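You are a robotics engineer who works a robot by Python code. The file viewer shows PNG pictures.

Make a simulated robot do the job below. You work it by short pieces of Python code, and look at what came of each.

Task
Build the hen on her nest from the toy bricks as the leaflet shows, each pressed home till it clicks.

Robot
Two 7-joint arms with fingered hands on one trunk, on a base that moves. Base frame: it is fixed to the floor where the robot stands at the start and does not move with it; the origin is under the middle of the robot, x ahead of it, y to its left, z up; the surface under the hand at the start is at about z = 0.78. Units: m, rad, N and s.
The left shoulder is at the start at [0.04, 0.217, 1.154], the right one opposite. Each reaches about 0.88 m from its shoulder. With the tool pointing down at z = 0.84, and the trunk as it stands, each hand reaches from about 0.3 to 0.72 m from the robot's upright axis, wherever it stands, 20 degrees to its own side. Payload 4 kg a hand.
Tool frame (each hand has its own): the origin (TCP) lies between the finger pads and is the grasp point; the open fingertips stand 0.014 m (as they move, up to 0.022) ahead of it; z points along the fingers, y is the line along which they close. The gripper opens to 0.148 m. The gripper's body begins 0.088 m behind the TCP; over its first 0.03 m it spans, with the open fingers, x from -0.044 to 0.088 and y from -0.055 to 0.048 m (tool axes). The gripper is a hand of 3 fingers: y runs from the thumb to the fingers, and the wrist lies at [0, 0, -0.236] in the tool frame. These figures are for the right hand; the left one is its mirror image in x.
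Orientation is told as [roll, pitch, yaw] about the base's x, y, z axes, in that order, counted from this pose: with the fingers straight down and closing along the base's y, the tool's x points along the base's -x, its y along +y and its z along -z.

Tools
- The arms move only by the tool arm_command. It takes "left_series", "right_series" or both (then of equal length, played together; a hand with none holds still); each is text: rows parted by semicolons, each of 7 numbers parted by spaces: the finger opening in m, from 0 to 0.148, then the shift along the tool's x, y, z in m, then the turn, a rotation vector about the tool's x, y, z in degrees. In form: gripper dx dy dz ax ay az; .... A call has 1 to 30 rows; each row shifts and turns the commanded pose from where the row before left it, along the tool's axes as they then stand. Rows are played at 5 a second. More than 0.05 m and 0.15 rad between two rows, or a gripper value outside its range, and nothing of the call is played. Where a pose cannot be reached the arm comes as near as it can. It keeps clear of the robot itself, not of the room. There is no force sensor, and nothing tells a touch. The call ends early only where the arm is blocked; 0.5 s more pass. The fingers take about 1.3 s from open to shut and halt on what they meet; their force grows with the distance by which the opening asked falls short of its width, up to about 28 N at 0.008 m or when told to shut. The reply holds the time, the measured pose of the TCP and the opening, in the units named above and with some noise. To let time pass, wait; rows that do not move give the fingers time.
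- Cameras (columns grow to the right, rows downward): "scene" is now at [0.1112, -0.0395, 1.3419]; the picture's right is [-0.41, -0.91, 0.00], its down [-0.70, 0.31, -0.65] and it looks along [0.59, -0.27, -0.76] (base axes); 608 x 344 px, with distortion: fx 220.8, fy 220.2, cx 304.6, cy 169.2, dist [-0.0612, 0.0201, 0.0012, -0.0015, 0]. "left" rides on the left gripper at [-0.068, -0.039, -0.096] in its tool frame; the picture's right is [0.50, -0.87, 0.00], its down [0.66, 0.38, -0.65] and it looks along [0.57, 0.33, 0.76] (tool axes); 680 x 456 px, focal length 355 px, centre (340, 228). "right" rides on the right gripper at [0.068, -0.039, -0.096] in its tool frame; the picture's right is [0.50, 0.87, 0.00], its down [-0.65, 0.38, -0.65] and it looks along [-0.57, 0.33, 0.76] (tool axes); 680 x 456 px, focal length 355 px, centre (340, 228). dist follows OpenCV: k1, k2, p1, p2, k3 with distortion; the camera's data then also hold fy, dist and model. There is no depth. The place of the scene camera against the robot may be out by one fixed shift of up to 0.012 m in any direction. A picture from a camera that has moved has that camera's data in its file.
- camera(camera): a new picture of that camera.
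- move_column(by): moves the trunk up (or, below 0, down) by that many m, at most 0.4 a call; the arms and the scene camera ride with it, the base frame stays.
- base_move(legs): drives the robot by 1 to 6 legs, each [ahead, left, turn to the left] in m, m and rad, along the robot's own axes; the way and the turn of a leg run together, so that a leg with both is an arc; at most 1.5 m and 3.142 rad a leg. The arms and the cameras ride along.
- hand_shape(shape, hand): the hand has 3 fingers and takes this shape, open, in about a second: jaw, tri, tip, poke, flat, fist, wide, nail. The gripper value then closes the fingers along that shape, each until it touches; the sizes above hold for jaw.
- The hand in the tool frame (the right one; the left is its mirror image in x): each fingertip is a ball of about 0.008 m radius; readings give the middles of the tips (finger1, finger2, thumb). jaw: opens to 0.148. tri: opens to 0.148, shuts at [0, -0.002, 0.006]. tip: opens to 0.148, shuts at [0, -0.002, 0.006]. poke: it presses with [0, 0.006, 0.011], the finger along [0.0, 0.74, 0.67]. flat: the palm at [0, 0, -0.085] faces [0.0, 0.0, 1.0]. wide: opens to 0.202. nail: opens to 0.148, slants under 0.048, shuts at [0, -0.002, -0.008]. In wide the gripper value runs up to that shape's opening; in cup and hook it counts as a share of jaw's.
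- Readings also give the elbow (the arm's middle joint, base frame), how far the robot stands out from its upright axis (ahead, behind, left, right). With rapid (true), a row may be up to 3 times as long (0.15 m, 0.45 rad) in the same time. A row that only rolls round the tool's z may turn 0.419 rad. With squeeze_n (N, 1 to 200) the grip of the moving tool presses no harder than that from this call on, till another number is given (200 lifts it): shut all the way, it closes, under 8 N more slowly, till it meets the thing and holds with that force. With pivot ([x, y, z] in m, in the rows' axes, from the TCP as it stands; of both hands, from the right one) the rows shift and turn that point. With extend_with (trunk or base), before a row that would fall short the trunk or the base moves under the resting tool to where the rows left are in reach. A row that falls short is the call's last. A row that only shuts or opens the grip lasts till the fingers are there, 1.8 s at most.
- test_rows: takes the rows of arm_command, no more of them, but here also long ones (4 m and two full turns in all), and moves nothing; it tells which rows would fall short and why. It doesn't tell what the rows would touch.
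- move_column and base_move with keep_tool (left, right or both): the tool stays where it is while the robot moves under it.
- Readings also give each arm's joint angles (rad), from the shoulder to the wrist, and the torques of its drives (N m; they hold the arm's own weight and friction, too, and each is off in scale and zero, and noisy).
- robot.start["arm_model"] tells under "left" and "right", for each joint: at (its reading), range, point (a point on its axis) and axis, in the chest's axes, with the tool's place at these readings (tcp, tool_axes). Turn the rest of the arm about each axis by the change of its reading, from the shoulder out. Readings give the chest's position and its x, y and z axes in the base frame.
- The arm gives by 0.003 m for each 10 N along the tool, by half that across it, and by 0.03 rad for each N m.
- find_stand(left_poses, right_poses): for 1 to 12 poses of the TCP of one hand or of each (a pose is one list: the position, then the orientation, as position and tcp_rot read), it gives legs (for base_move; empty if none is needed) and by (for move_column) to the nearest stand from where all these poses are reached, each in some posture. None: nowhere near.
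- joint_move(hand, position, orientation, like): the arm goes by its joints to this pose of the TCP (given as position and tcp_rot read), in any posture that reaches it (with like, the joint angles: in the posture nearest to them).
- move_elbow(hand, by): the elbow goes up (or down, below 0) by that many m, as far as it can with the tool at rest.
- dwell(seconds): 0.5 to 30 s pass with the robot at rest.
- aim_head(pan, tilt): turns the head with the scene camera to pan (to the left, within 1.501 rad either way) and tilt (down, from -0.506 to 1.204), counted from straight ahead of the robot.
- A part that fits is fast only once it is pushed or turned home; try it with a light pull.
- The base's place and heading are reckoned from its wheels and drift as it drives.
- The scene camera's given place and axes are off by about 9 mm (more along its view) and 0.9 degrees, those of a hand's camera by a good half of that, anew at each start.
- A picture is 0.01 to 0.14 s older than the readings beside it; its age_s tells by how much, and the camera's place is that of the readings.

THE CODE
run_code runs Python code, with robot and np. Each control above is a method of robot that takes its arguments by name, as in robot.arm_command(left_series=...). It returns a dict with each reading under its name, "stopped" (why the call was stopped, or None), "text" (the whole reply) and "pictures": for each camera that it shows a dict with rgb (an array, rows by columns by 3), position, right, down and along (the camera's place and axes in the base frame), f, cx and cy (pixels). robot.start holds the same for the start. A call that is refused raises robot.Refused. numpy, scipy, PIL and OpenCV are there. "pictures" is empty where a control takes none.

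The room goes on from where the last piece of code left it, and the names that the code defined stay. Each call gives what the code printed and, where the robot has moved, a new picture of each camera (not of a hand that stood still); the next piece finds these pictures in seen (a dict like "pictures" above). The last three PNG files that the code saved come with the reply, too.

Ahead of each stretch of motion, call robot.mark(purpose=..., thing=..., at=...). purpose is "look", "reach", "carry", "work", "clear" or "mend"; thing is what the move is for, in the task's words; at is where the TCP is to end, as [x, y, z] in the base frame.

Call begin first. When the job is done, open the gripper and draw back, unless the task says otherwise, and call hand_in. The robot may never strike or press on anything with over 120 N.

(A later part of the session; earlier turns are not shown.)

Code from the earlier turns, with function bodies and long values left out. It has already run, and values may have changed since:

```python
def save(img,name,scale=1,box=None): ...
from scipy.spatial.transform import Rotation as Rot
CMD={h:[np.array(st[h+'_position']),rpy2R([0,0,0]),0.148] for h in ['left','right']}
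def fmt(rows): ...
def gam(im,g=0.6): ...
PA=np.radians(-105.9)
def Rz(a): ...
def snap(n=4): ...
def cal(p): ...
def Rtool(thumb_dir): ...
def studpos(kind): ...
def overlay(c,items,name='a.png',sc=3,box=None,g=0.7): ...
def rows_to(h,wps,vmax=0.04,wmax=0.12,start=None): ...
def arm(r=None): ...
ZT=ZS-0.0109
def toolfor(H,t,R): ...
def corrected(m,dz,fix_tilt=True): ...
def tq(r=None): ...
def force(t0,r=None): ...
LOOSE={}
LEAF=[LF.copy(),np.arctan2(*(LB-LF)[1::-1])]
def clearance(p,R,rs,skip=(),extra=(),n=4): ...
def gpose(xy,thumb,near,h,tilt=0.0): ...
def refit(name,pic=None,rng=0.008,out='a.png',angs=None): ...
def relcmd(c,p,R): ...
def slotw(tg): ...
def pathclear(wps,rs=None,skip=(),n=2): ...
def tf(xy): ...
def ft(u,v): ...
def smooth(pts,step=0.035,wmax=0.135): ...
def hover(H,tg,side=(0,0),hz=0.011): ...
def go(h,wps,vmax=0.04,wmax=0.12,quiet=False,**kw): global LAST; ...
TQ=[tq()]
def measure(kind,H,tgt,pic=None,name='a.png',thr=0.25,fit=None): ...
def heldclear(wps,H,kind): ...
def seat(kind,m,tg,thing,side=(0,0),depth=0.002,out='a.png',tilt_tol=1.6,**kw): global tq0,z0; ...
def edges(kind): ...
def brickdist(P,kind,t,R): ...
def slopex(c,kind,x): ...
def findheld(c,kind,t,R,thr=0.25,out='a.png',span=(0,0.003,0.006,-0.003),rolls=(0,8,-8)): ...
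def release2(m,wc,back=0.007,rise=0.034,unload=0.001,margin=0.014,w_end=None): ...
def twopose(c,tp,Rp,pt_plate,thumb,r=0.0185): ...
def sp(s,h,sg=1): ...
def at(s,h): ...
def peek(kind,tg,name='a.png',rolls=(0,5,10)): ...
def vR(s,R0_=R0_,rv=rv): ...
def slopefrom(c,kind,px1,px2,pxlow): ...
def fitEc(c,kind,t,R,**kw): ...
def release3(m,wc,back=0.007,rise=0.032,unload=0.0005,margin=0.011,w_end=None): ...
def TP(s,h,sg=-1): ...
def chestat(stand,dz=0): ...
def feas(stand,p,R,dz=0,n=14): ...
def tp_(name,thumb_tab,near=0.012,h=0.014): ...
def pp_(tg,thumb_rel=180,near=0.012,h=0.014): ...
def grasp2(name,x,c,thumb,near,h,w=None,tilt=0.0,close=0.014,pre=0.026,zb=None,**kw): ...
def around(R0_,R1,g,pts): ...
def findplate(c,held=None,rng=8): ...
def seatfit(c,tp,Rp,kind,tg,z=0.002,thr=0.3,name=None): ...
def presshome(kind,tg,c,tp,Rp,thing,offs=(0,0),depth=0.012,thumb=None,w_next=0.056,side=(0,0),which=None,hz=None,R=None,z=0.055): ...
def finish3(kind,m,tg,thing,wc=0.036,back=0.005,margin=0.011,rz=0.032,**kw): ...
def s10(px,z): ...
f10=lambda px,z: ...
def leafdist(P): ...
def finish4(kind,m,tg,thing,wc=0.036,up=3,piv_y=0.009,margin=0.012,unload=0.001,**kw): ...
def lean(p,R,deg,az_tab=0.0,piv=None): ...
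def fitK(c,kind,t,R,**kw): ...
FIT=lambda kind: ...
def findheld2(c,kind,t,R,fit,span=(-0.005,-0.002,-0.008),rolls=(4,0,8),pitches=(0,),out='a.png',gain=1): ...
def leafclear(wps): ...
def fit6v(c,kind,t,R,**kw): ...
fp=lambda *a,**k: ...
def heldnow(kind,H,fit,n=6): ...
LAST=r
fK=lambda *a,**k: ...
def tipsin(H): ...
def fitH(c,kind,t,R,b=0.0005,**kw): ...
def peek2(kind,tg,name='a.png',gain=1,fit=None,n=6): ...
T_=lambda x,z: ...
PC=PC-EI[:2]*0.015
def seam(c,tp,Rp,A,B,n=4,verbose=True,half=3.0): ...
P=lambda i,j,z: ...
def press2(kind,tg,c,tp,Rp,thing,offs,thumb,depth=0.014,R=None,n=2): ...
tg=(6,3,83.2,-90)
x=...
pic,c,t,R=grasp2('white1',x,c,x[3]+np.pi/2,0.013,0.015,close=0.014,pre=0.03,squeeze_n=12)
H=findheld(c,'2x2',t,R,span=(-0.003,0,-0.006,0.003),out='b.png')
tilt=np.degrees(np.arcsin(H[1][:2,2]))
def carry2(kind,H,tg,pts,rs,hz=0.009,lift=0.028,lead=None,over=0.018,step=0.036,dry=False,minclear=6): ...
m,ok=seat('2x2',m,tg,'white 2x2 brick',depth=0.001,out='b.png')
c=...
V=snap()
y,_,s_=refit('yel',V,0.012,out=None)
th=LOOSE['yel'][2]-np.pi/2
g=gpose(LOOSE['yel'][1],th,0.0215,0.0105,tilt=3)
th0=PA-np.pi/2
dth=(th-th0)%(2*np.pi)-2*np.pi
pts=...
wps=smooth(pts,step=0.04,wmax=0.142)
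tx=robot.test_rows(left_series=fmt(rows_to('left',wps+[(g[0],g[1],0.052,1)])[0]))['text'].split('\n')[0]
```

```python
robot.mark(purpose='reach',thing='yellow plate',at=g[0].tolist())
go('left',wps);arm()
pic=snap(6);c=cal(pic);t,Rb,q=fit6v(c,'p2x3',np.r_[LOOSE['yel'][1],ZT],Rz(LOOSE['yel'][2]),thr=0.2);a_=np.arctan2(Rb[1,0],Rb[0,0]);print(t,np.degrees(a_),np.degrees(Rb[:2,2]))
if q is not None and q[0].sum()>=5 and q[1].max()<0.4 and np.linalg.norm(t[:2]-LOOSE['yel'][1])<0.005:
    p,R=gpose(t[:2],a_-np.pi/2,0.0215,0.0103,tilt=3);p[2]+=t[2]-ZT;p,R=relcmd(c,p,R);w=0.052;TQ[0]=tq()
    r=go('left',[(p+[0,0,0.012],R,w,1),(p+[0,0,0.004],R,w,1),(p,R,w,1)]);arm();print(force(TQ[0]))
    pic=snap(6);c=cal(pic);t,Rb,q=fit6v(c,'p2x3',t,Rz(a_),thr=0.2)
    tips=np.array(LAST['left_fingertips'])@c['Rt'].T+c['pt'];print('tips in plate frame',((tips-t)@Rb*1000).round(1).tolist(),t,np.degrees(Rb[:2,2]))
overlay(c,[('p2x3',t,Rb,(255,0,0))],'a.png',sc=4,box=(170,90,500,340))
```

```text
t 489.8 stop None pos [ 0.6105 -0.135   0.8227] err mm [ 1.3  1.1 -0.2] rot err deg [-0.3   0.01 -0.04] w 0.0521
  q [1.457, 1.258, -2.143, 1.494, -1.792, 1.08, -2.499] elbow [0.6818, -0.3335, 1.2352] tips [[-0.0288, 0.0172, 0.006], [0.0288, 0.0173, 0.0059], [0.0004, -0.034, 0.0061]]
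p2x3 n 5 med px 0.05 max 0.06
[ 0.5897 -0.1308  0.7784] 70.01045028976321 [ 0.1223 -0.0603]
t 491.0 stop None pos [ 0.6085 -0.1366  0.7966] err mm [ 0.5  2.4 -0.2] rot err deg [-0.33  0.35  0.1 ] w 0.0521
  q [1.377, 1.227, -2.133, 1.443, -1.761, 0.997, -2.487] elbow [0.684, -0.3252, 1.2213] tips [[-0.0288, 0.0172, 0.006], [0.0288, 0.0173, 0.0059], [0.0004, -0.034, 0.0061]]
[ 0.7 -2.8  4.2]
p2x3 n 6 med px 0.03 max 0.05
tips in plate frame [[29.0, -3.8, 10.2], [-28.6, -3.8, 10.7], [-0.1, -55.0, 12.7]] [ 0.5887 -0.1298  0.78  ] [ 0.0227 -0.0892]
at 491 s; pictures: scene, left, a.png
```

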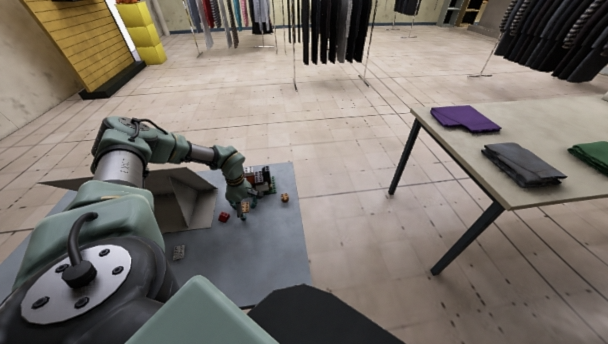

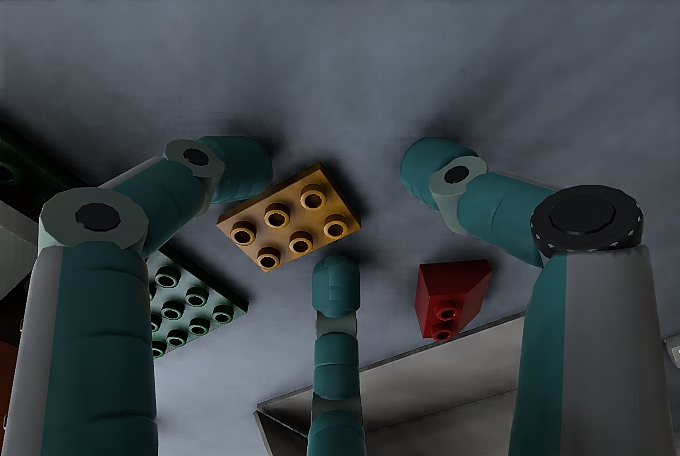

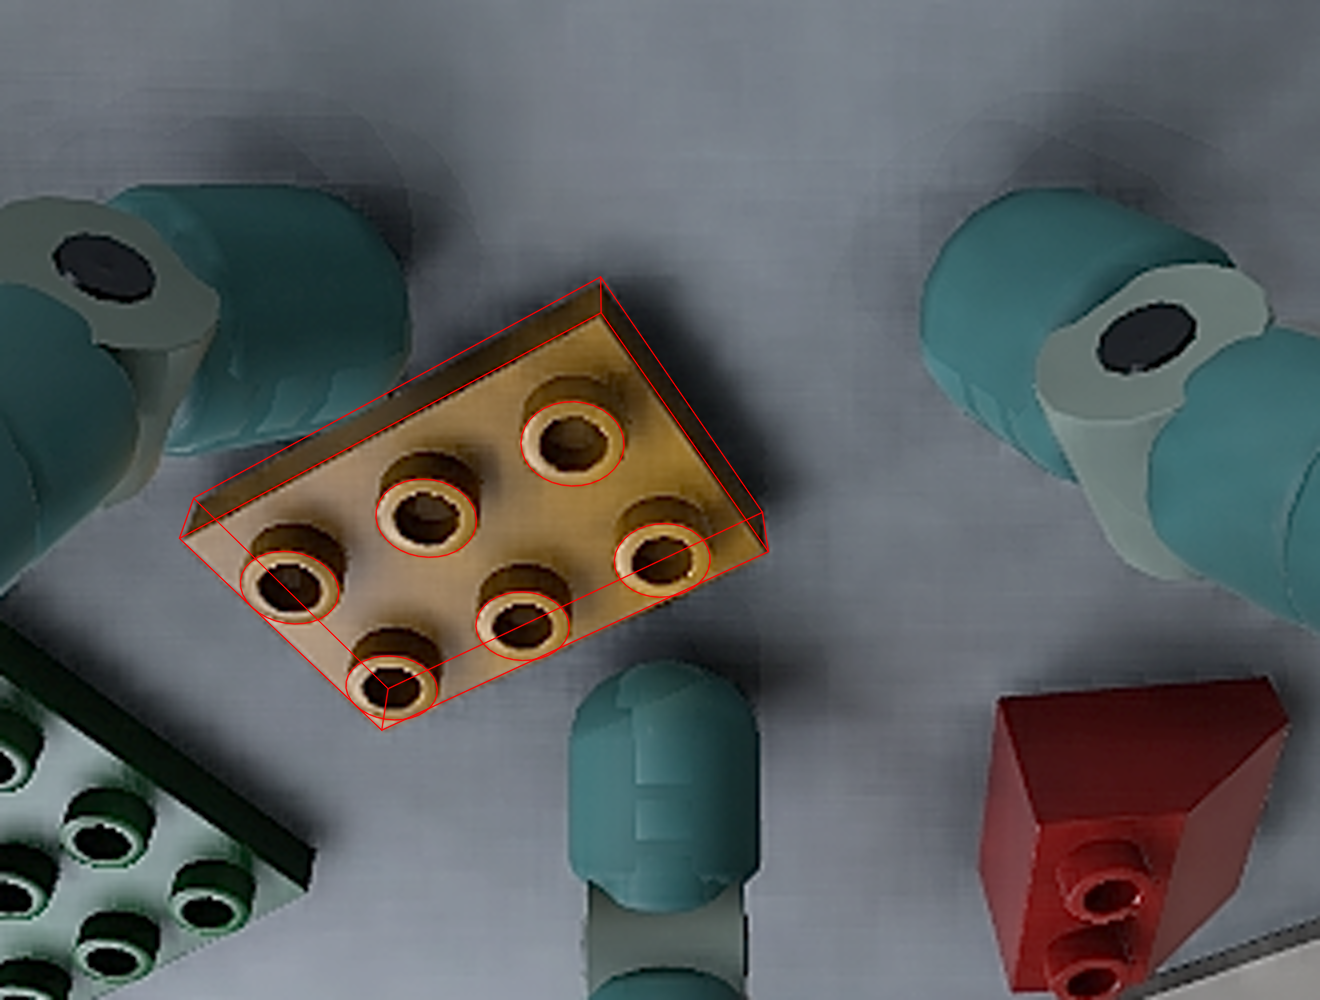

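```python
y=slopex(c,'s2x2',np.r_[LOOSE['red'][1],0,LOOSE['red'][2]]);print(y[:2]-LOOSE['red'][1],np.degrees(y[3]-LOOSE['red'][2])%360)
if np.linalg.norm(y[:2]-LOOSE['red'][1])<0.006: LOOSE['red'][1]=y[:2].copy();LOOSE['red'][2]=y[3]
r=go('left',[(None,None,0.022,1)],squeeze_n=8);arm()
pic=snap(6);c=cal(pic)
H=findheld2(c,'p2x3',t,Rb@Rz(np.pi),fp,span=(-0.004,-0.001,-0.007),rolls=(0,5,-5),gain=1);tipsin(H);print(c['pt']+c['Rt']@H[0])
```

```text
s2x2 studs 2 [0.33 0.32] edge pts 132 med 0.17
slope [ 0.6015 -0.2161  0.8029] -46.4 tilt [-0.4  0.8]
[-0.0018 -0.0022] 1.6348990506449468
t 496.8 stop None pos [ 0.6083 -0.1363  0.7969] err mm [0.3 2.7 0.1] rot err deg [-0.35  0.48  0.05] w 0.0327
  q [1.377, 1.227, -2.133, 1.443, -1.763, 0.997, -2.487] elbow [0.684, -0.3252, 1.2213] tips [[-0.0201, 0.0098, 0.0048], [0.0203, 0.0098, 0.0055], [0.0, -0.0184, 0.0038]]
held: n 5 px [0.05 0.04 0.06 0.01 0.04] edges (0, 1) in hand [ 0.5 18.7 16.6] tilt [ 0.3 -2.4]
tips in brick frame [[-20.7, 8.3, 12.0], [19.7, 8.4, 11.5], [-0.7, 36.5, 14.3]]
[ 0.5912 -0.1309  0.78  ]
at 498 s; pictures: scene, left, a.png
```

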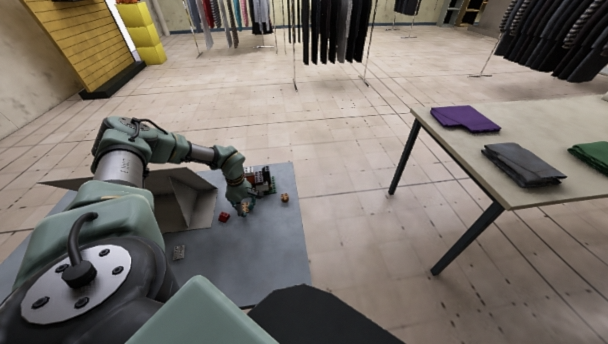

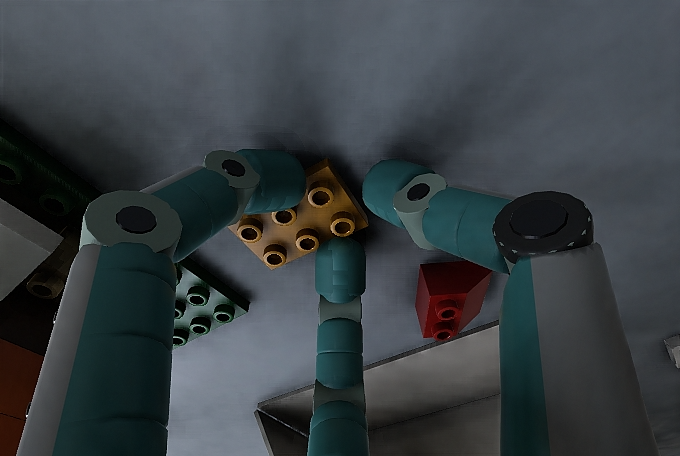

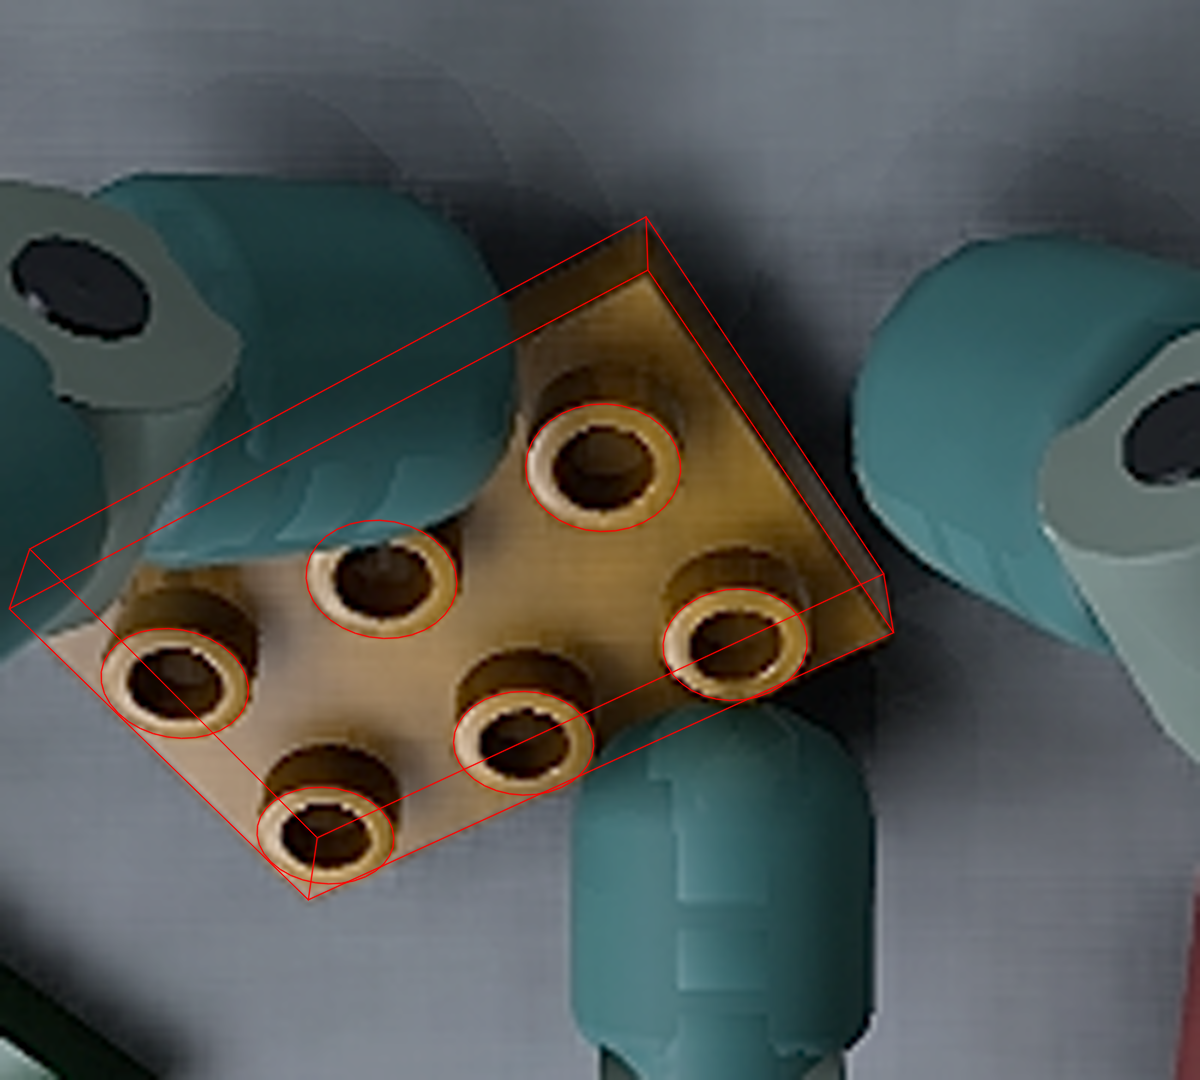

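```python
LOOSE.pop('yel');tg=(6.5,3,102.4,90)
pS,RS=toolfor(H,*slotw(tg));print(np.degrees(Rot.from_matrix(CMD['left'][1].T@RS).as_rotvec()),pS[2])
robot.mark(purpose='carry',thing='yellow plate',at=pS.tolist())
r=carry2('p2x3',H,tg,[(0.13,0.13,0.872,0.3),(0.095,0.145,0.925,0.72)],[0.022,0.022,0.019],lift=0.018,step=0.025)
if r: m=measure('p2x3',H,tg,fit=fp)
```

```text
[ -0.3472  -3.921  -93.9222] 0.905735872512175
16 [(15.6, "('2x2', (6, 3, 83.2, -90))", 'f2', 14), (23.9, "('2x2', (6, 3, 83.2, -90))", 'f1', 12)] (np.float64(22.1), '(6, 3, 83.2, -90)', 12) leaflet 62.6 end [(1.6, "('2x2', (6, 3, 83.2, -90))", 'f2'), (18.2, "('p2x3', (6.5, 3, 76.8, 90))", 'f2'), (24.3, "('2x2', (6, 3, 57.6, 180))", 'f2')]
every row is in reach
t 502.8 stop None pos [ 0.5065 -0.0576  0.9139] err mm [ 0.2  1.8 -0.8] rot err deg [-0.2   0.32  0.12] w 0.0301
  q [1.497, 1.087, -1.904, 1.0, -1.747, 1.414, -1.307] elbow [0.6819, -0.2662, 1.2422] tips [[-0.0184, 0.0074, 0.005], [0.02, 0.0084, 0.0054], [-0.0007, -0.0157, 0.0028]]
OFF mm [-4.88 -2.04  7.94] deg [-0.48 -5.24  0.12] | n (4, 0.1) in hand [ 0.1 16.7 16.9] | base [-0.4  0.4] 1.3 [-0.05 -0.02 -0.03]
at 505 s; pictures: scene, left, a.png
```

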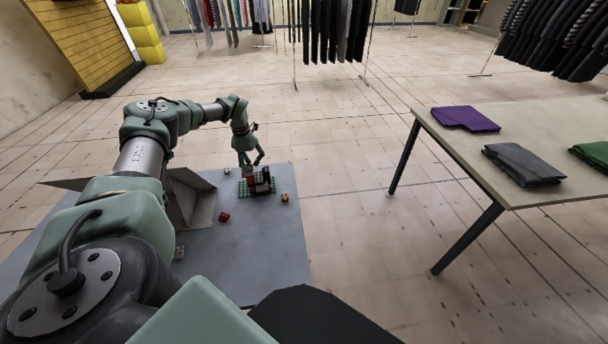

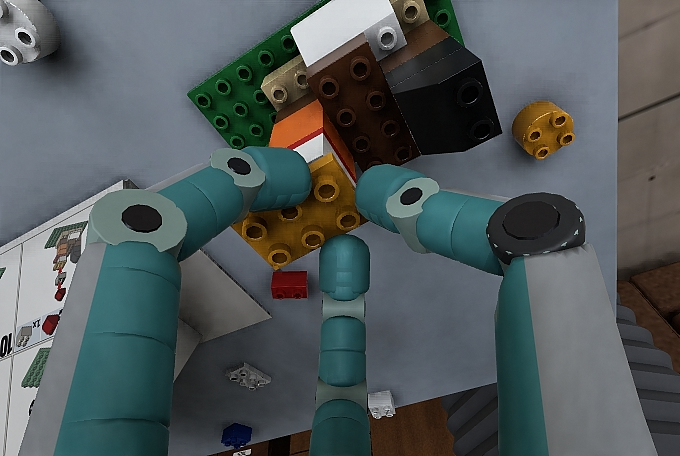

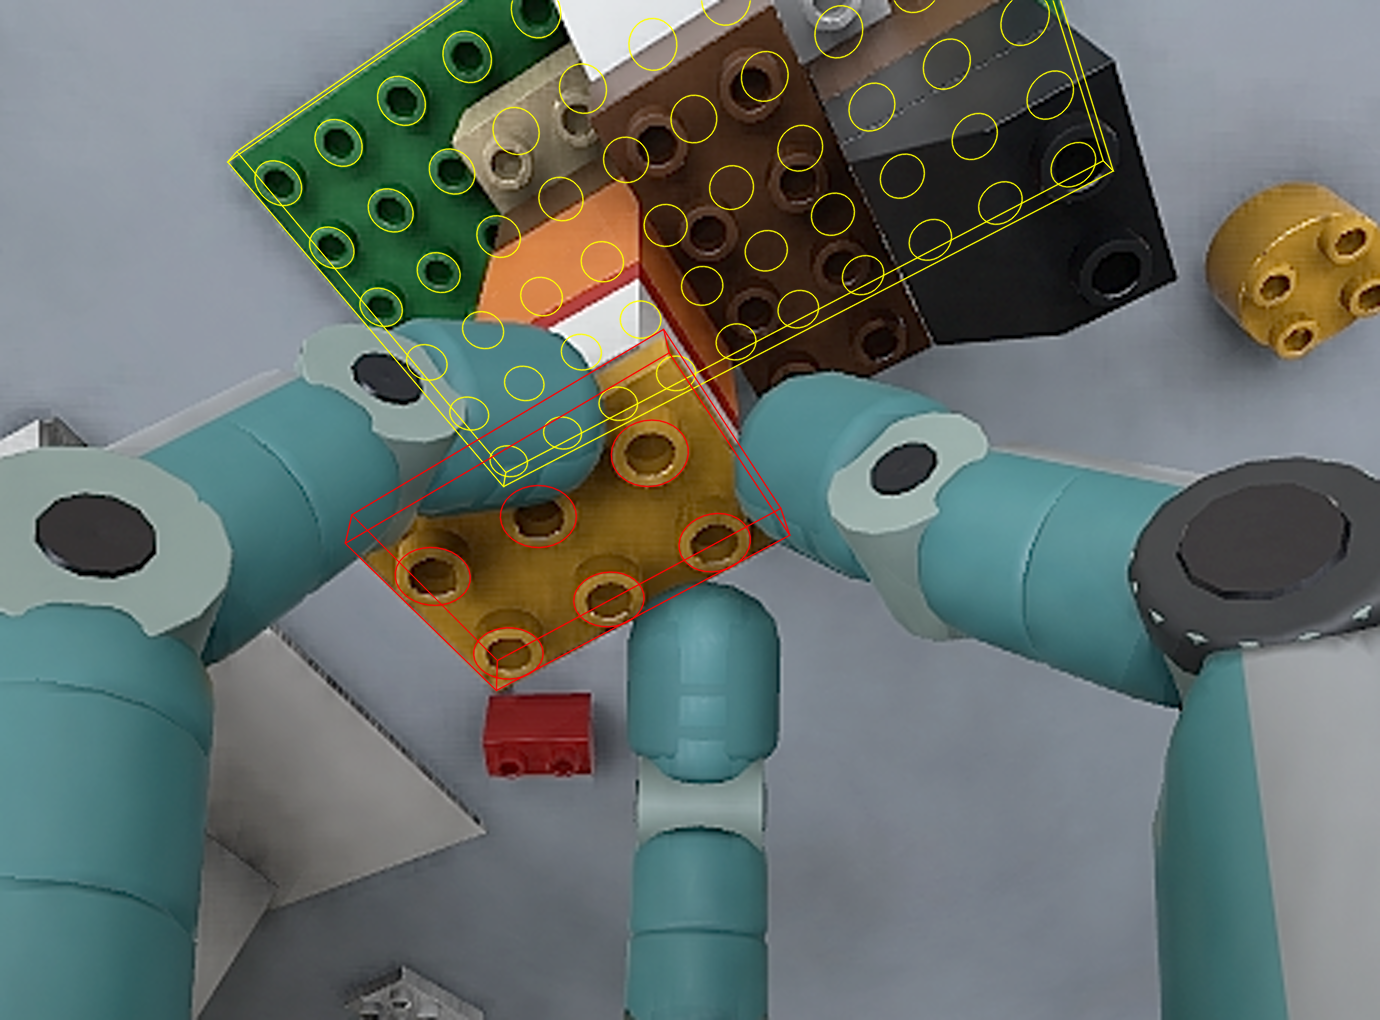

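```python
p,R=corrected(m,0.0066);go('left',[(p,R,None,2)],quiet=True);m=measure('p2x3',m['H'],tg,fit=fp,name=None)
m,ok=seat('p2x3',m,tg,'yellow plate',depth=0.002,fit=fp,skip=True);print(ok)
```

```text
OFF mm [-0.28  0.31  6.86] deg [ 0.11 -0.23  0.11] | n (4, 0.04) in hand [ 0.1 16.7 16.9] | base [1.  0.6] -0.1 [-0.05 -0.11 -0.03]
  F [ 3.3 -1.5  0.5]
OFF mm [ 0.16 -0.    3.44] deg [-0.07  0.14 -0.08] | n (4, 0.08) in hand [-0.1 16.5 17.1] | base [0.7 1.3] 0.2 [-0.02 -0.02  0.13]
t 514.6 stop None pos [ 0.5066 -0.0655  0.9093] err mm [0.7 1.  3.4] rot err deg [-0.31  0.44  0.28] w 0.0305
  F [ -2.6   4.1 -11.3] [ 8.6  -0.58  3.39 -0.46  0.07 -0.21 -0.09] [[-0.0195, 0.0065, 0.0037], [0.0191, 0.0065, 0.004], [-0.0007, -0.0157, 0.0028]]
OFF mm [0.05 0.04 2.87] deg [ 0.04  0.09 -0.07] | n (5, 0.09) in hand [ 0.1 15.9 16. ] | base [0.7 0.3] -0.4 [-0.01 -0.12  0.16]
True
at 516 s; pictures: scene, left, a.png
```

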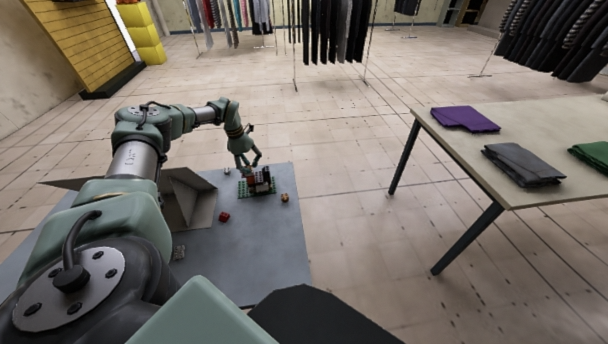

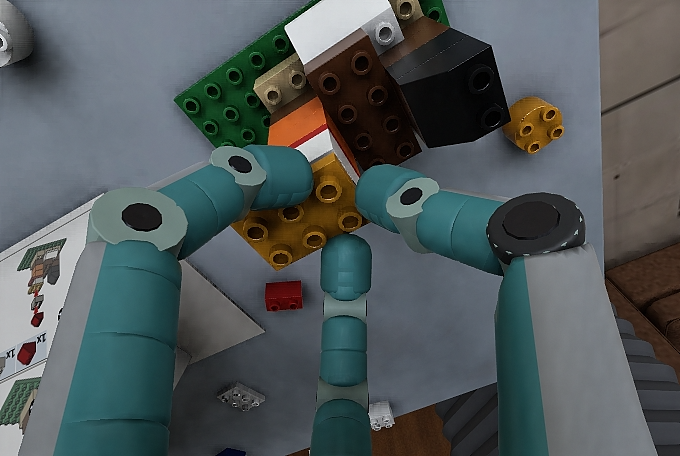

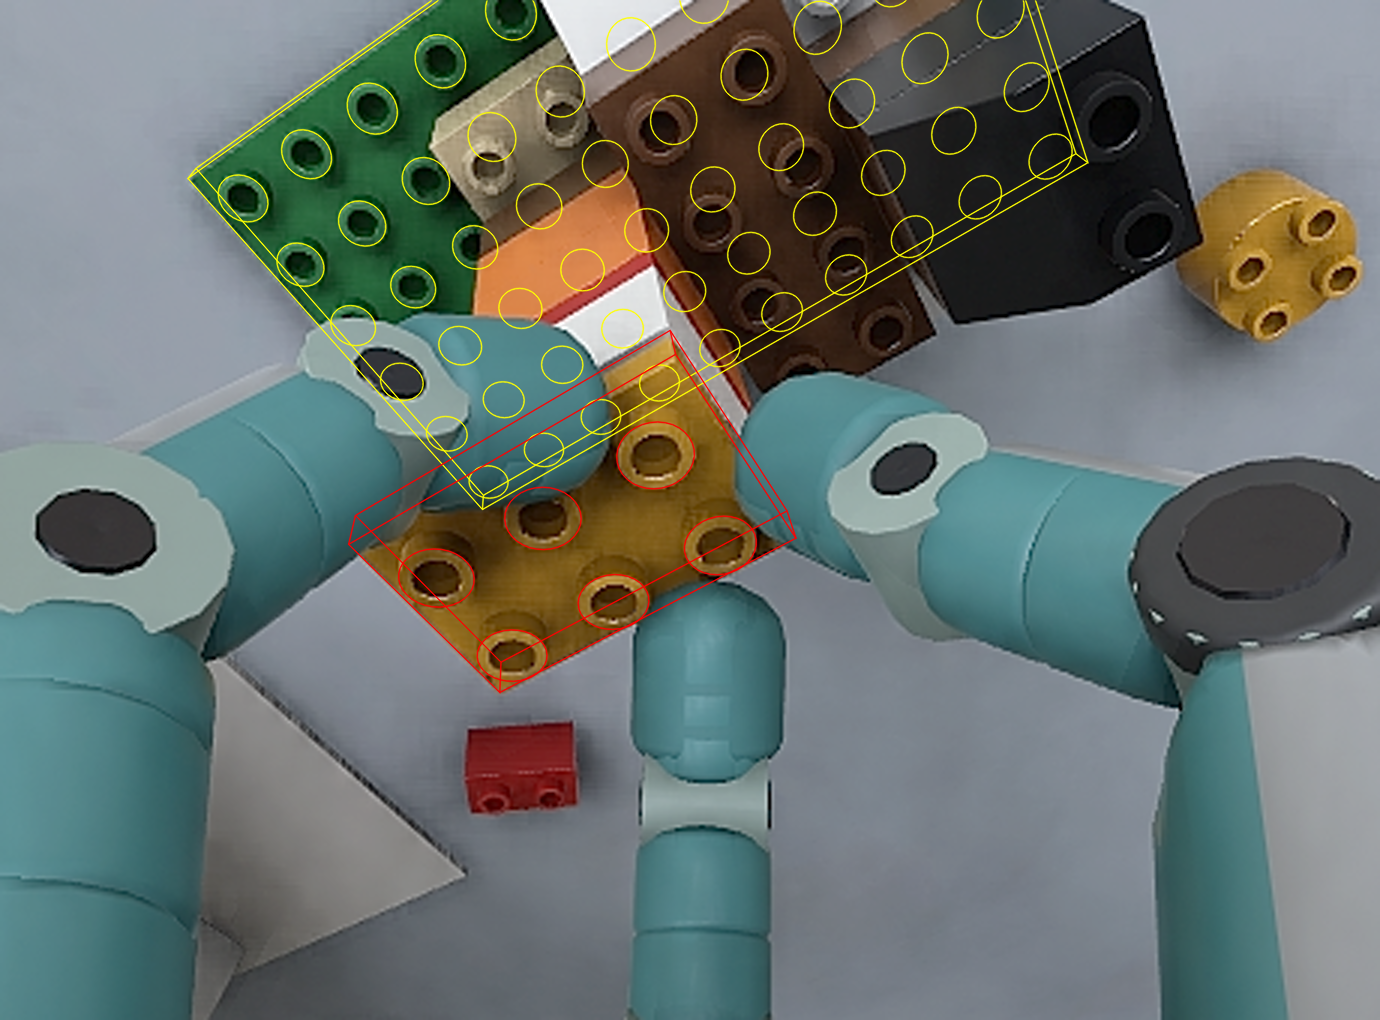

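```python
c,tp,Rp,o=finish3('p2x3',m,tg,'yellow plate',back=0.003,rz=0.027,thumb=PA+np.pi,which=[15,13],z=0.05,depth=0.014,offs=(-0.0095,0))
print('yel/white',seam(c,tp,Rp,P(5.1,2,102.4),P(6.9,2,102.4),half=2.0),'slope',seam(c,tp,Rp,P(1.1,2,76.8),P(2.7,2,76.8),half=2.0))
save(gam(c['rgb']),'b.png',4,box=(230,0,560,230))
```

```text
t 518.8 stop None pos [ 0.5061 -0.0625  0.9356] err mm [-0.4  2.  -0.6] rot err deg [-0.44  0.18  0.22] w 0.0419
  q [1.567, 1.152, -1.936, 1.04, -1.663, 1.403, -1.354] elbow [0.6805, -0.2897, 1.2515] tips [[-0.0243, 0.0144, 0.0058], [0.024, 0.0144, 0.0057], [0.0002, -0.0286, 0.006]]
structure n 26 plate frame mm [0.86 1.86 0.88] rpy [0.07 0.02 0.02]
  p2x3 (6.5, 3, 102.4, 90) n 4 px 0.06 off [ 0.09 -0.14  3.09] deg [-0.47 -0.2  -0.12]
  seatfit p2x3 (6.5, 3, 102.4, 90) n 4 z 3.03 tilt [0.3 0.3] px [0.1  0.16 0.05 0.14]
t 521.9 stop None pos [ 0.5071 -0.0661  0.9124] err mm [ 1.3  4.1 12.3] rot err deg [0.41 0.6  0.3 ] w 0.0004
  F [  5.1   0.9 -21.6] [[-0.0054, 0.0051, 0.0058], [0.0049, 0.0048, 0.0064], [0.0006, -0.0031, 0.0036]]
  q [1.644, 1.124, -2.0, 1.082, -1.806, 1.503, -1.29] elbow [0.6798, -0.2803, 1.2651] tips [[-0.0297, 0.0184, 0.0064], [0.03, 0.0184, 0.0061], [-0.0006, -0.035, 0.0066]]
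structure n 23 plate frame mm [-0.42 -1.39  1.55] rpy [ 0.16 -0.05  0.25]
  p2x3 (6.5, 3, 102.4, 90) n 6 px 0.08 off [ 0.02 -0.02  0.11] deg [-0.02  0.29 -0.09]
  s2x2 (2, 3, 76.8, 0) n 2 px 0.32 off [-0.3   1.64 -2.7 ] deg [ 1.15 -0.72 -0.13]
  seatfit p2x3 (6.5, 3, 102.4, 90) n 6 z 0.12 tilt [0.1 0.4] px [0.06 0.02 0.04 0.12 0.05 0.06]
yel/white [-0.73, -0.85, -0.92, -0.91] slope [0.22, 0.12, 0.13, 0.04]
at 524 s; pictures: scene, left, a.png, b.png
```

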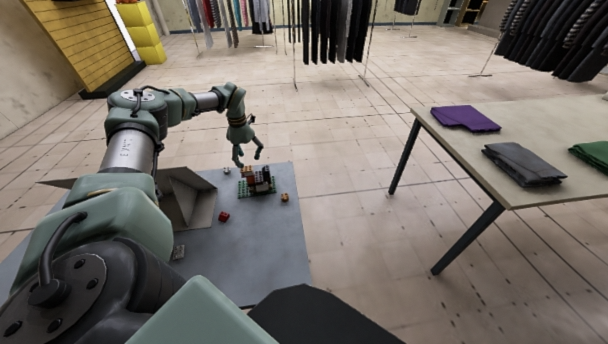

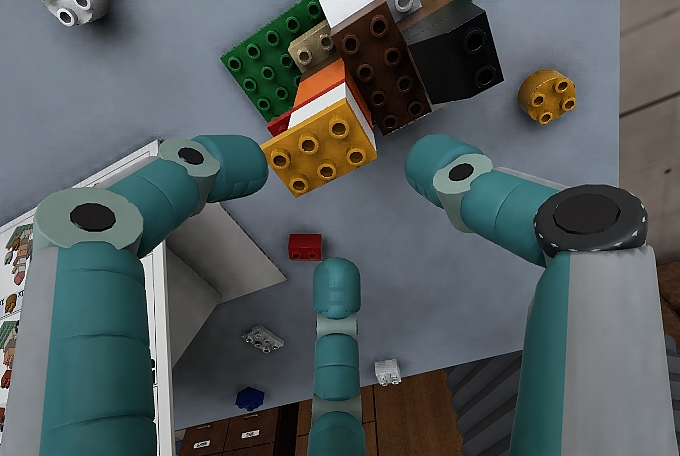

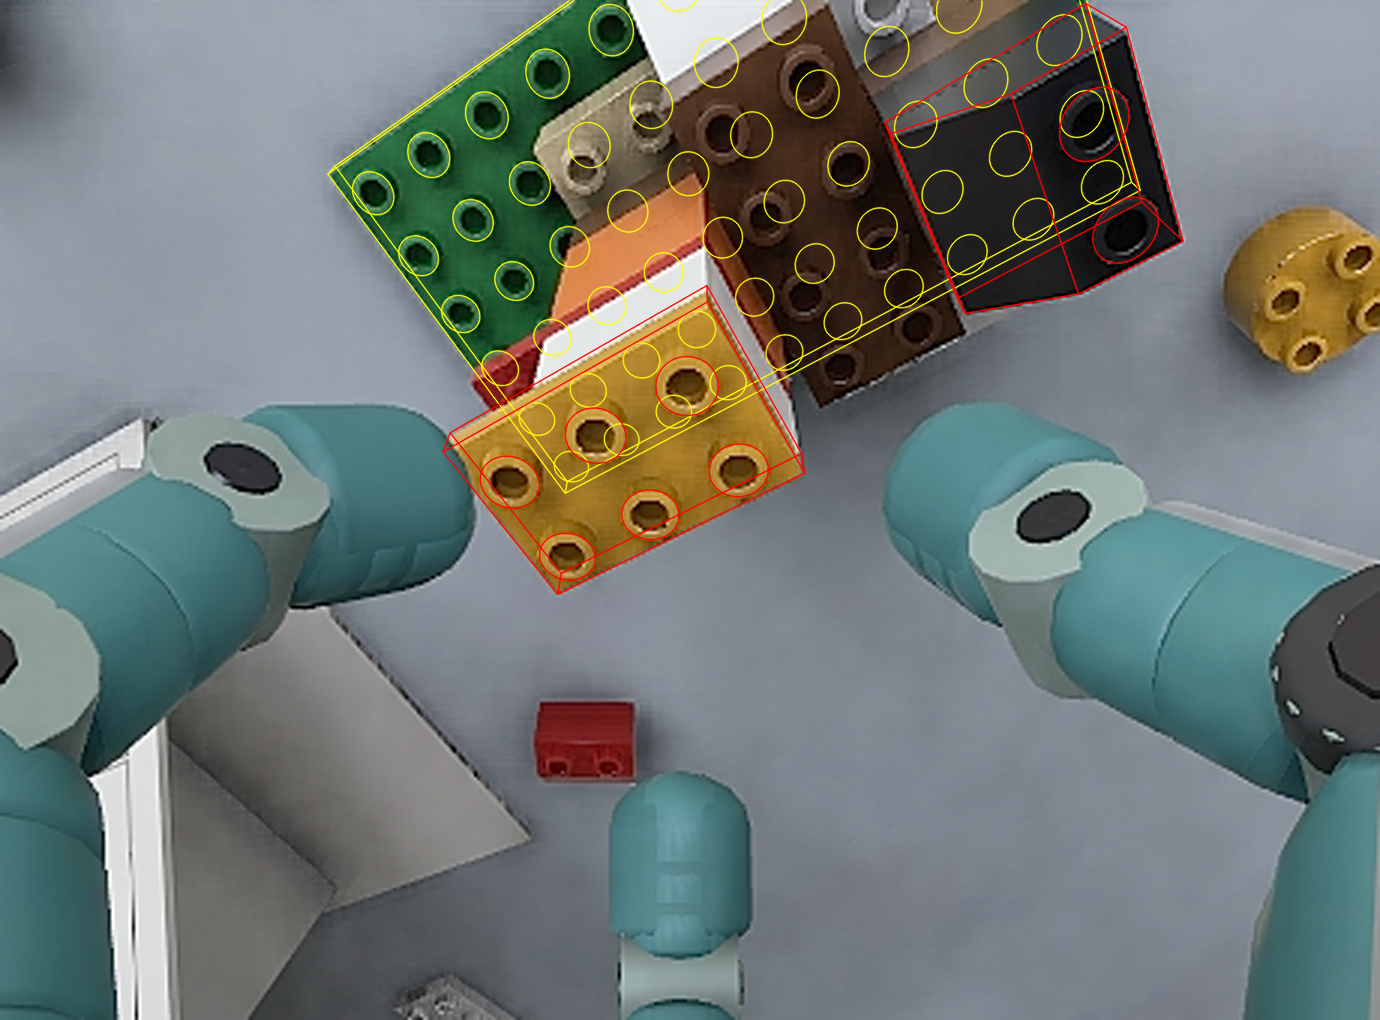

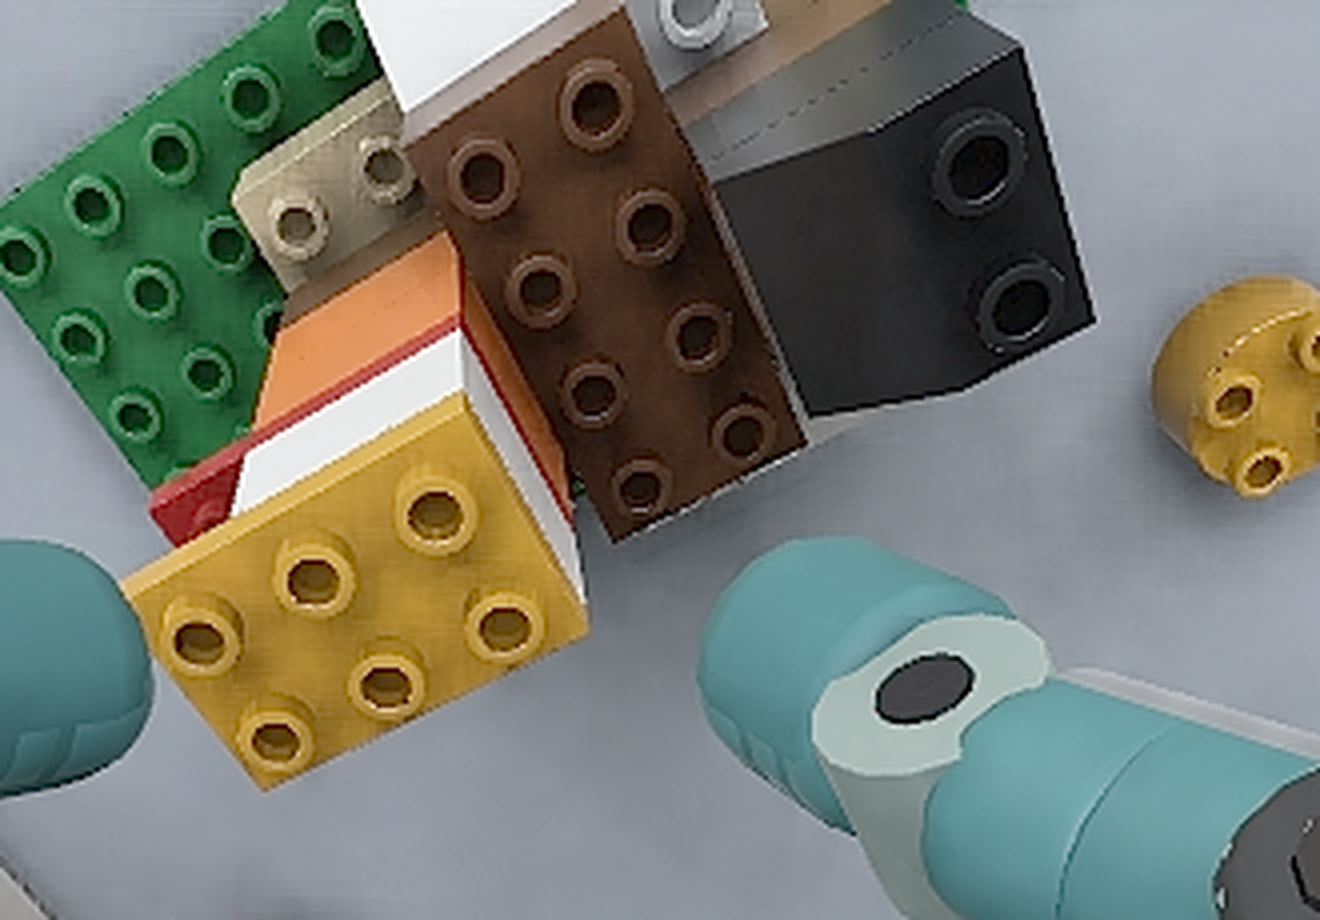

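```python
V=snap();c=cal(V)
for n in('yelr','white3'):
    y,_,s_=refit(n,V,0.01,out=None)
    if s_>0.3 and abs(y[2]-ZT-0.0237)<0.003: LOOSE[n][1]=y[:2].copy();LOOSE[n][2]=y[3]
for k,v in LOOSE.items(): print(k,v[0],tf(v[1]).round(3),round(np.degrees(v[2]-LEAF[1])%360))
print('plate',tf(PC),np.degrees(PA-LEAF[1]),studpos('round'))
FUT=[('2x2',(6,3,108.8,0)),('s2x2',(6,3,128,0))]
def rpose(xy,zb,thumb_tab,alpha,hf=0.0205):
    """tripod on a round brick, hand leaning alpha toward the thumb; finger tips hf above its bottom"""
    R=Rtool(np.radians(thumb_tab)+LEAF[1]);R=Rot.from_rotvec(np.radians(-alpha)*R[:,0]).as_matrix()@R
    zc=hf-0.0105*np.sin(np.radians(alpha));return np.r_[xy,zb+zc]-R@[0,0,0.005],R
ex=[(str(t_),k,*slotw(t_)) for k,t_ in FUT]
for tgr,ths in[((9,1,0,0),(183,200,215,228,245)),((9,5,0,0),(300,317,332,347,3))]:
    t,R=slotw(tgr)
    for th_ in ths:
        for al in(12,16,20):
            g=rpose(t[:2],t[2],th_,al);print(tgr[:2],th_,al,[(a,b[:18],c_) for a,b,c_ in clearance(*g,[0.022]*3,skip=['yelr','egg','red'],extra=ex,n=3)],'open',clearance(g[0]+[0,0,0.003],g[1],[0.029]*3,skip=['yelr','egg','red'],extra=ex,n=1))
```

```text
fit [0.6233 0.0259 0.8043] 82.21 n [4] rms px 0.05
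yelr score 0.54 moved mm [-1.4 -0.8] deg 0.2 dz 1.0
fit [ 0.8464 -0.3155  0.8067] 63.7 n [2] rms px 0.0
white3 score 0.24 moved mm [-0.8  0.9] deg 3.4 dz 3.4
white3 2x2 [0.418 0.025] 79
red s2x2 [0.154 0.041] 332
yelr round [0.097 0.277] 101
egg round [-0.098  0.031] 93
whitep p2x3 [ 0.272 -0.094] 98
blue 2x2 [ 0.399 -0.207] 20
plate [0.0141 0.1648] -87.13217007633236 [[-0.008  -0.008   0.0237]
 [-0.008   0.008   0.0237]
 [ 0.008  -0.008   0.0237]
 [ 0.008   0.008   0.0237]]
(9, 1) 183 12 [(-11.4, "('2x2', (6, 3, 57.", 'f2'), (-10.5, "('2x2', (6, 3, 38.", 'f2'), (-9.1, "('p2x3', (6.5, 3, ", 'f2')] open [(-13.4, "('2x2', (6, 3, 57.6, 180))", 'f2')]
(9, 1) 183 16 [(-8.0, "('2x2', (6, 3, 38.", 'f2'), (-7.7, "('2x2', (6, 3, 57.", 'f2'), (-7.3, "('2x3', (5.5, 3, 1", 'f2')] open [(-11.0, "('2x2', (6, 3, 38.4, 0))", 'f2')]
(9, 1) 183 20 [(-6.4, "('2x2', (6, 3, 38.", 'f2'), (-5.8, "('2x3', (5.5, 3, 1", 'f2'), (-5.0, "('2x2', (6, 3, 57.", 'f2')] open [(-9.3, "('2x2', (6, 3, 38.4, 0))", 'f2')]
(9, 1) 200 12 [(-0.3, "('2x4', (6, 3, 0, ", 'f2'), (0.4, "('2x2', (6, 3, 38.", 'f2'), (0.6, "('2x3', (5.5, 3, 1", 'f2')] open [(-3.2, "('2x4', (6, 3, 0, 0))", 'f2')]
(9, 1) 200 16 [(-0.1, "('2x4', (6, 3, 0, ", 'f2'), (0.8, 'plate', 'th'), (1.9, "('2x2', (6, 3, 38.", 'f2')] open [(-2.9, "('2x4', (6, 3, 0, 0))", 'f2')]
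(9, 1) 200 20 [(-0.8, 'plate', 'th'), (0.0, "('2x4', (6, 3, 0, ", 'f2'), (3.3, "('2x3', (5.5, 3, 1", 'f2')] open [(-2.7, "('2x4', (6, 3, 0, 0))", 'f2')]
(9, 1) 215 12 [(-0.4, "('2x4', (6, 3, 0, ", 'f2'), (1.4, 'plate', 'th'), (9.1, "('2x3', (5.5, 3, 1", 'f2')] open [(-3.5, "('2x4', (6, 3, 0, 0))", 'f2')]
(9, 1) 215 16 [(-0.6, 'plate', 'th'), (-0.0, "('2x4', (6, 3, 0, ", 'f2'), (9.9, "('2x3', (5.5, 3, 1", 'f2')] open [(-3.2, "('2x4', (6, 3, 0, 0))", 'f2')]
(9, 1) 215 20 [(-2.4, 'plate', 'th'), (0.3, "('2x4', (6, 3, 0, ", 'f2'), (10.7, "('2x3', (5.5, 3, 1", 'f2')] open [(-2.8, "('2x4', (6, 3, 0, 0))", 'f2')]
(9, 1) 228 12 [(1.1, 'plate', 'th'), (2.8, "('2x4', (6, 3, 0, ", 'f2'), (15.3, "('2x3', (5.5, 3, 1", 'f2')] open [(0.8, "('2x4', (6, 3, 0, 0))", 'f2')]
(9, 1) 228 16 [(-1.0, 'plate', 'th'), (3.3, "('2x4', (6, 3, 0, ", 'f2'), (15.6, "('2x3', (5.5, 3, 1", 'f2')] open [(1.1, "('2x4', (6, 3, 0, 0))", 'f2')]
(9, 1) 228 20 [(-2.9, 'plate', 'th'), (3.7, "('2x4', (6, 3, 0, ", 'f2'), (15.8, "('2x3', (5.5, 3, 1", 'f2')] open [(1.2, 'plate', 'th')]
(9, 1) 245 12 [(1.7, 'plate', 'th'), (9.0, "('2x4', (6, 3, 0, ", 'f2'), (9.8, "('p2x3', (6.5, 3, ", 'f1')] open [(7.5, 'plate', 'th')]
(9, 1) 245 16 [(-0.3, 'plate', 'th'), (9.1, "('2x4', (6, 3, 0, ", 'f2'), (13.1, "('p2x3', (6.5, 3, ", 'f1')] open [(5.6, 'plate', 'th')]
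(9, 1) 245 20 [(-2.0, 'plate', 'th'), (9.3, "('2x4', (6, 3, 0, ", 'f2'), (16.5, "('p2x3', (6.5, 3, ", 'f1')] open [(3.1, 'plate', 'th')]
(9, 5) 300 12 [(1.7, 'plate', 'th'), (9.3, "('2x4', (6, 3, 0, ", 'f1'), (9.3, "('p2x3', (6.5, 3, ", 'f2')] open [(7.6, 'plate', 'th')]
(9, 5) 300 16 [(-0.2, 'plate', 'th'), (9.4, "('2x4', (6, 3, 0, ", 'f1'), (12.6, "('p2x3', (6.5, 3, ", 'f2')] open [(5.7, 'plate', 'th')]
(9, 5) 300 20 [(-2.0, 'plate', 'th'), (4.2, 'leaflet', 'body'), (9.6, "('2x4', (6, 3, 0, ", 'f1')] open [(3.2, 'plate', 'th')]
(9, 5) 317 12 [(1.1, 'plate', 'th'), (3.1, "('2x4', (6, 3, 0, ", 'f1'), (15.6, "('2x3', (5.5, 3, 1", 'f1')] open [(1.1, "('2x4', (6, 3, 0, 0))", 'f1')]
(9, 5) 317 16 [(-1.0, 'plate', 'th'), (3.5, "('2x4', (6, 3, 0, ", 'f1'), (15.9, "('2x3', (5.5, 3, 1", 'f1')] open [(1.4, "('2x4', (6, 3, 0, 0))", 'f1')]
(9, 5) 317 20 [(-2.9, 'plate', 'th'), (0.8, 'leaflet', 'body'), (3.9, "('2x4', (6, 3, 0, ", 'f1')] open [(1.2, 'plate', 'th')]
(9, 5) 332 12 [(-0.5, "('2x4', (6, 3, 0, ", 'f1'), (1.5, 'plate', 'th'), (8.5, "('2x3', (5.5, 3, 1", 'f1')] open [(-3.6, "('2x4', (6, 3, 0, 0))", 'f1')]
(9, 5) 332 16 [(-0.5, 'plate', 'th'), (-0.2, "('2x4', (6, 3, 0, ", 'f1'), (9.3, "('2x3', (5.5, 3, 1", 'f1')] open [(-3.3, "('2x4', (6, 3, 0, 0))", 'f1')]
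(9, 5) 332 20 [(-2.3, 'plate', 'th'), (0.1, "('2x4', (6, 3, 0, ", 'f1'), (9.8, 'leaflet', 'body')] open [(-3.0, "('2x4', (6, 3, 0, 0))", 'f1')]
(9, 5) 347 12 [(-0.4, "('2x2', (6, 3, 38.", 'f1'), (-0.2, "('2x3', (5.5, 3, 1", 'f1'), (-0.2, "('2x4', (6, 3, 0, ", 'f1')] open [(-3.1, "('2x4', (6, 3, 0, 0))", 'f1')]
(9, 5) 347 16 [(-0.1, "('2x4', (6, 3, 0, ", 'f1'), (1.0, 'plate', 'th'), (1.1, "('2x2', (6, 3, 38.", 'f1')] open [(-2.9, "('2x4', (6, 3, 0, 0))", 'f1')]
(9, 5) 347 20 [(-0.6, 'plate', 'th'), (0.1, "('2x4', (6, 3, 0, ", 'f1'), (2.6, "('2x3', (5.5, 3, 1", 'f1')] open [(-2.6, "('2x4', (6, 3, 0, 0))", 'f1')]
(9, 5) 3 12 [(-11.6, "('2x2', (6, 3, 57.", 'f1'), (-10.7, "('2x2', (6, 3, 38.", 'f1'), (-9.2, "('p2x3', (6.5, 3, ", 'f1')] open [(-13.6, "('2x2', (6, 3, 57.6, 180))", 'f1')]
(9, 5) 3 16 [(-8.2, "('2x2', (6, 3, 38.", 'f1'), (-7.9, "('2x2', (6, 3, 57.", 'f1'), (-7.5, "('2x3', (5.5, 3, 1", 'f1')] open [(-11.2, "('2x2', (6, 3, 38.4, 0))", 'f1')]
(9, 5) 3 20 [(-6.5, "('2x2', (6, 3, 38.", 'f1'), (-6.0, "('2x3', (5.5, 3, 1", 'f1'), (-5.2, "('2x2', (6, 3, 57.", 'f1')] open [(-9.4, "('2x2', (6, 3, 38.4, 0))", 'f1')]
at 524 s; pictures: none, as the robot has not moved
```

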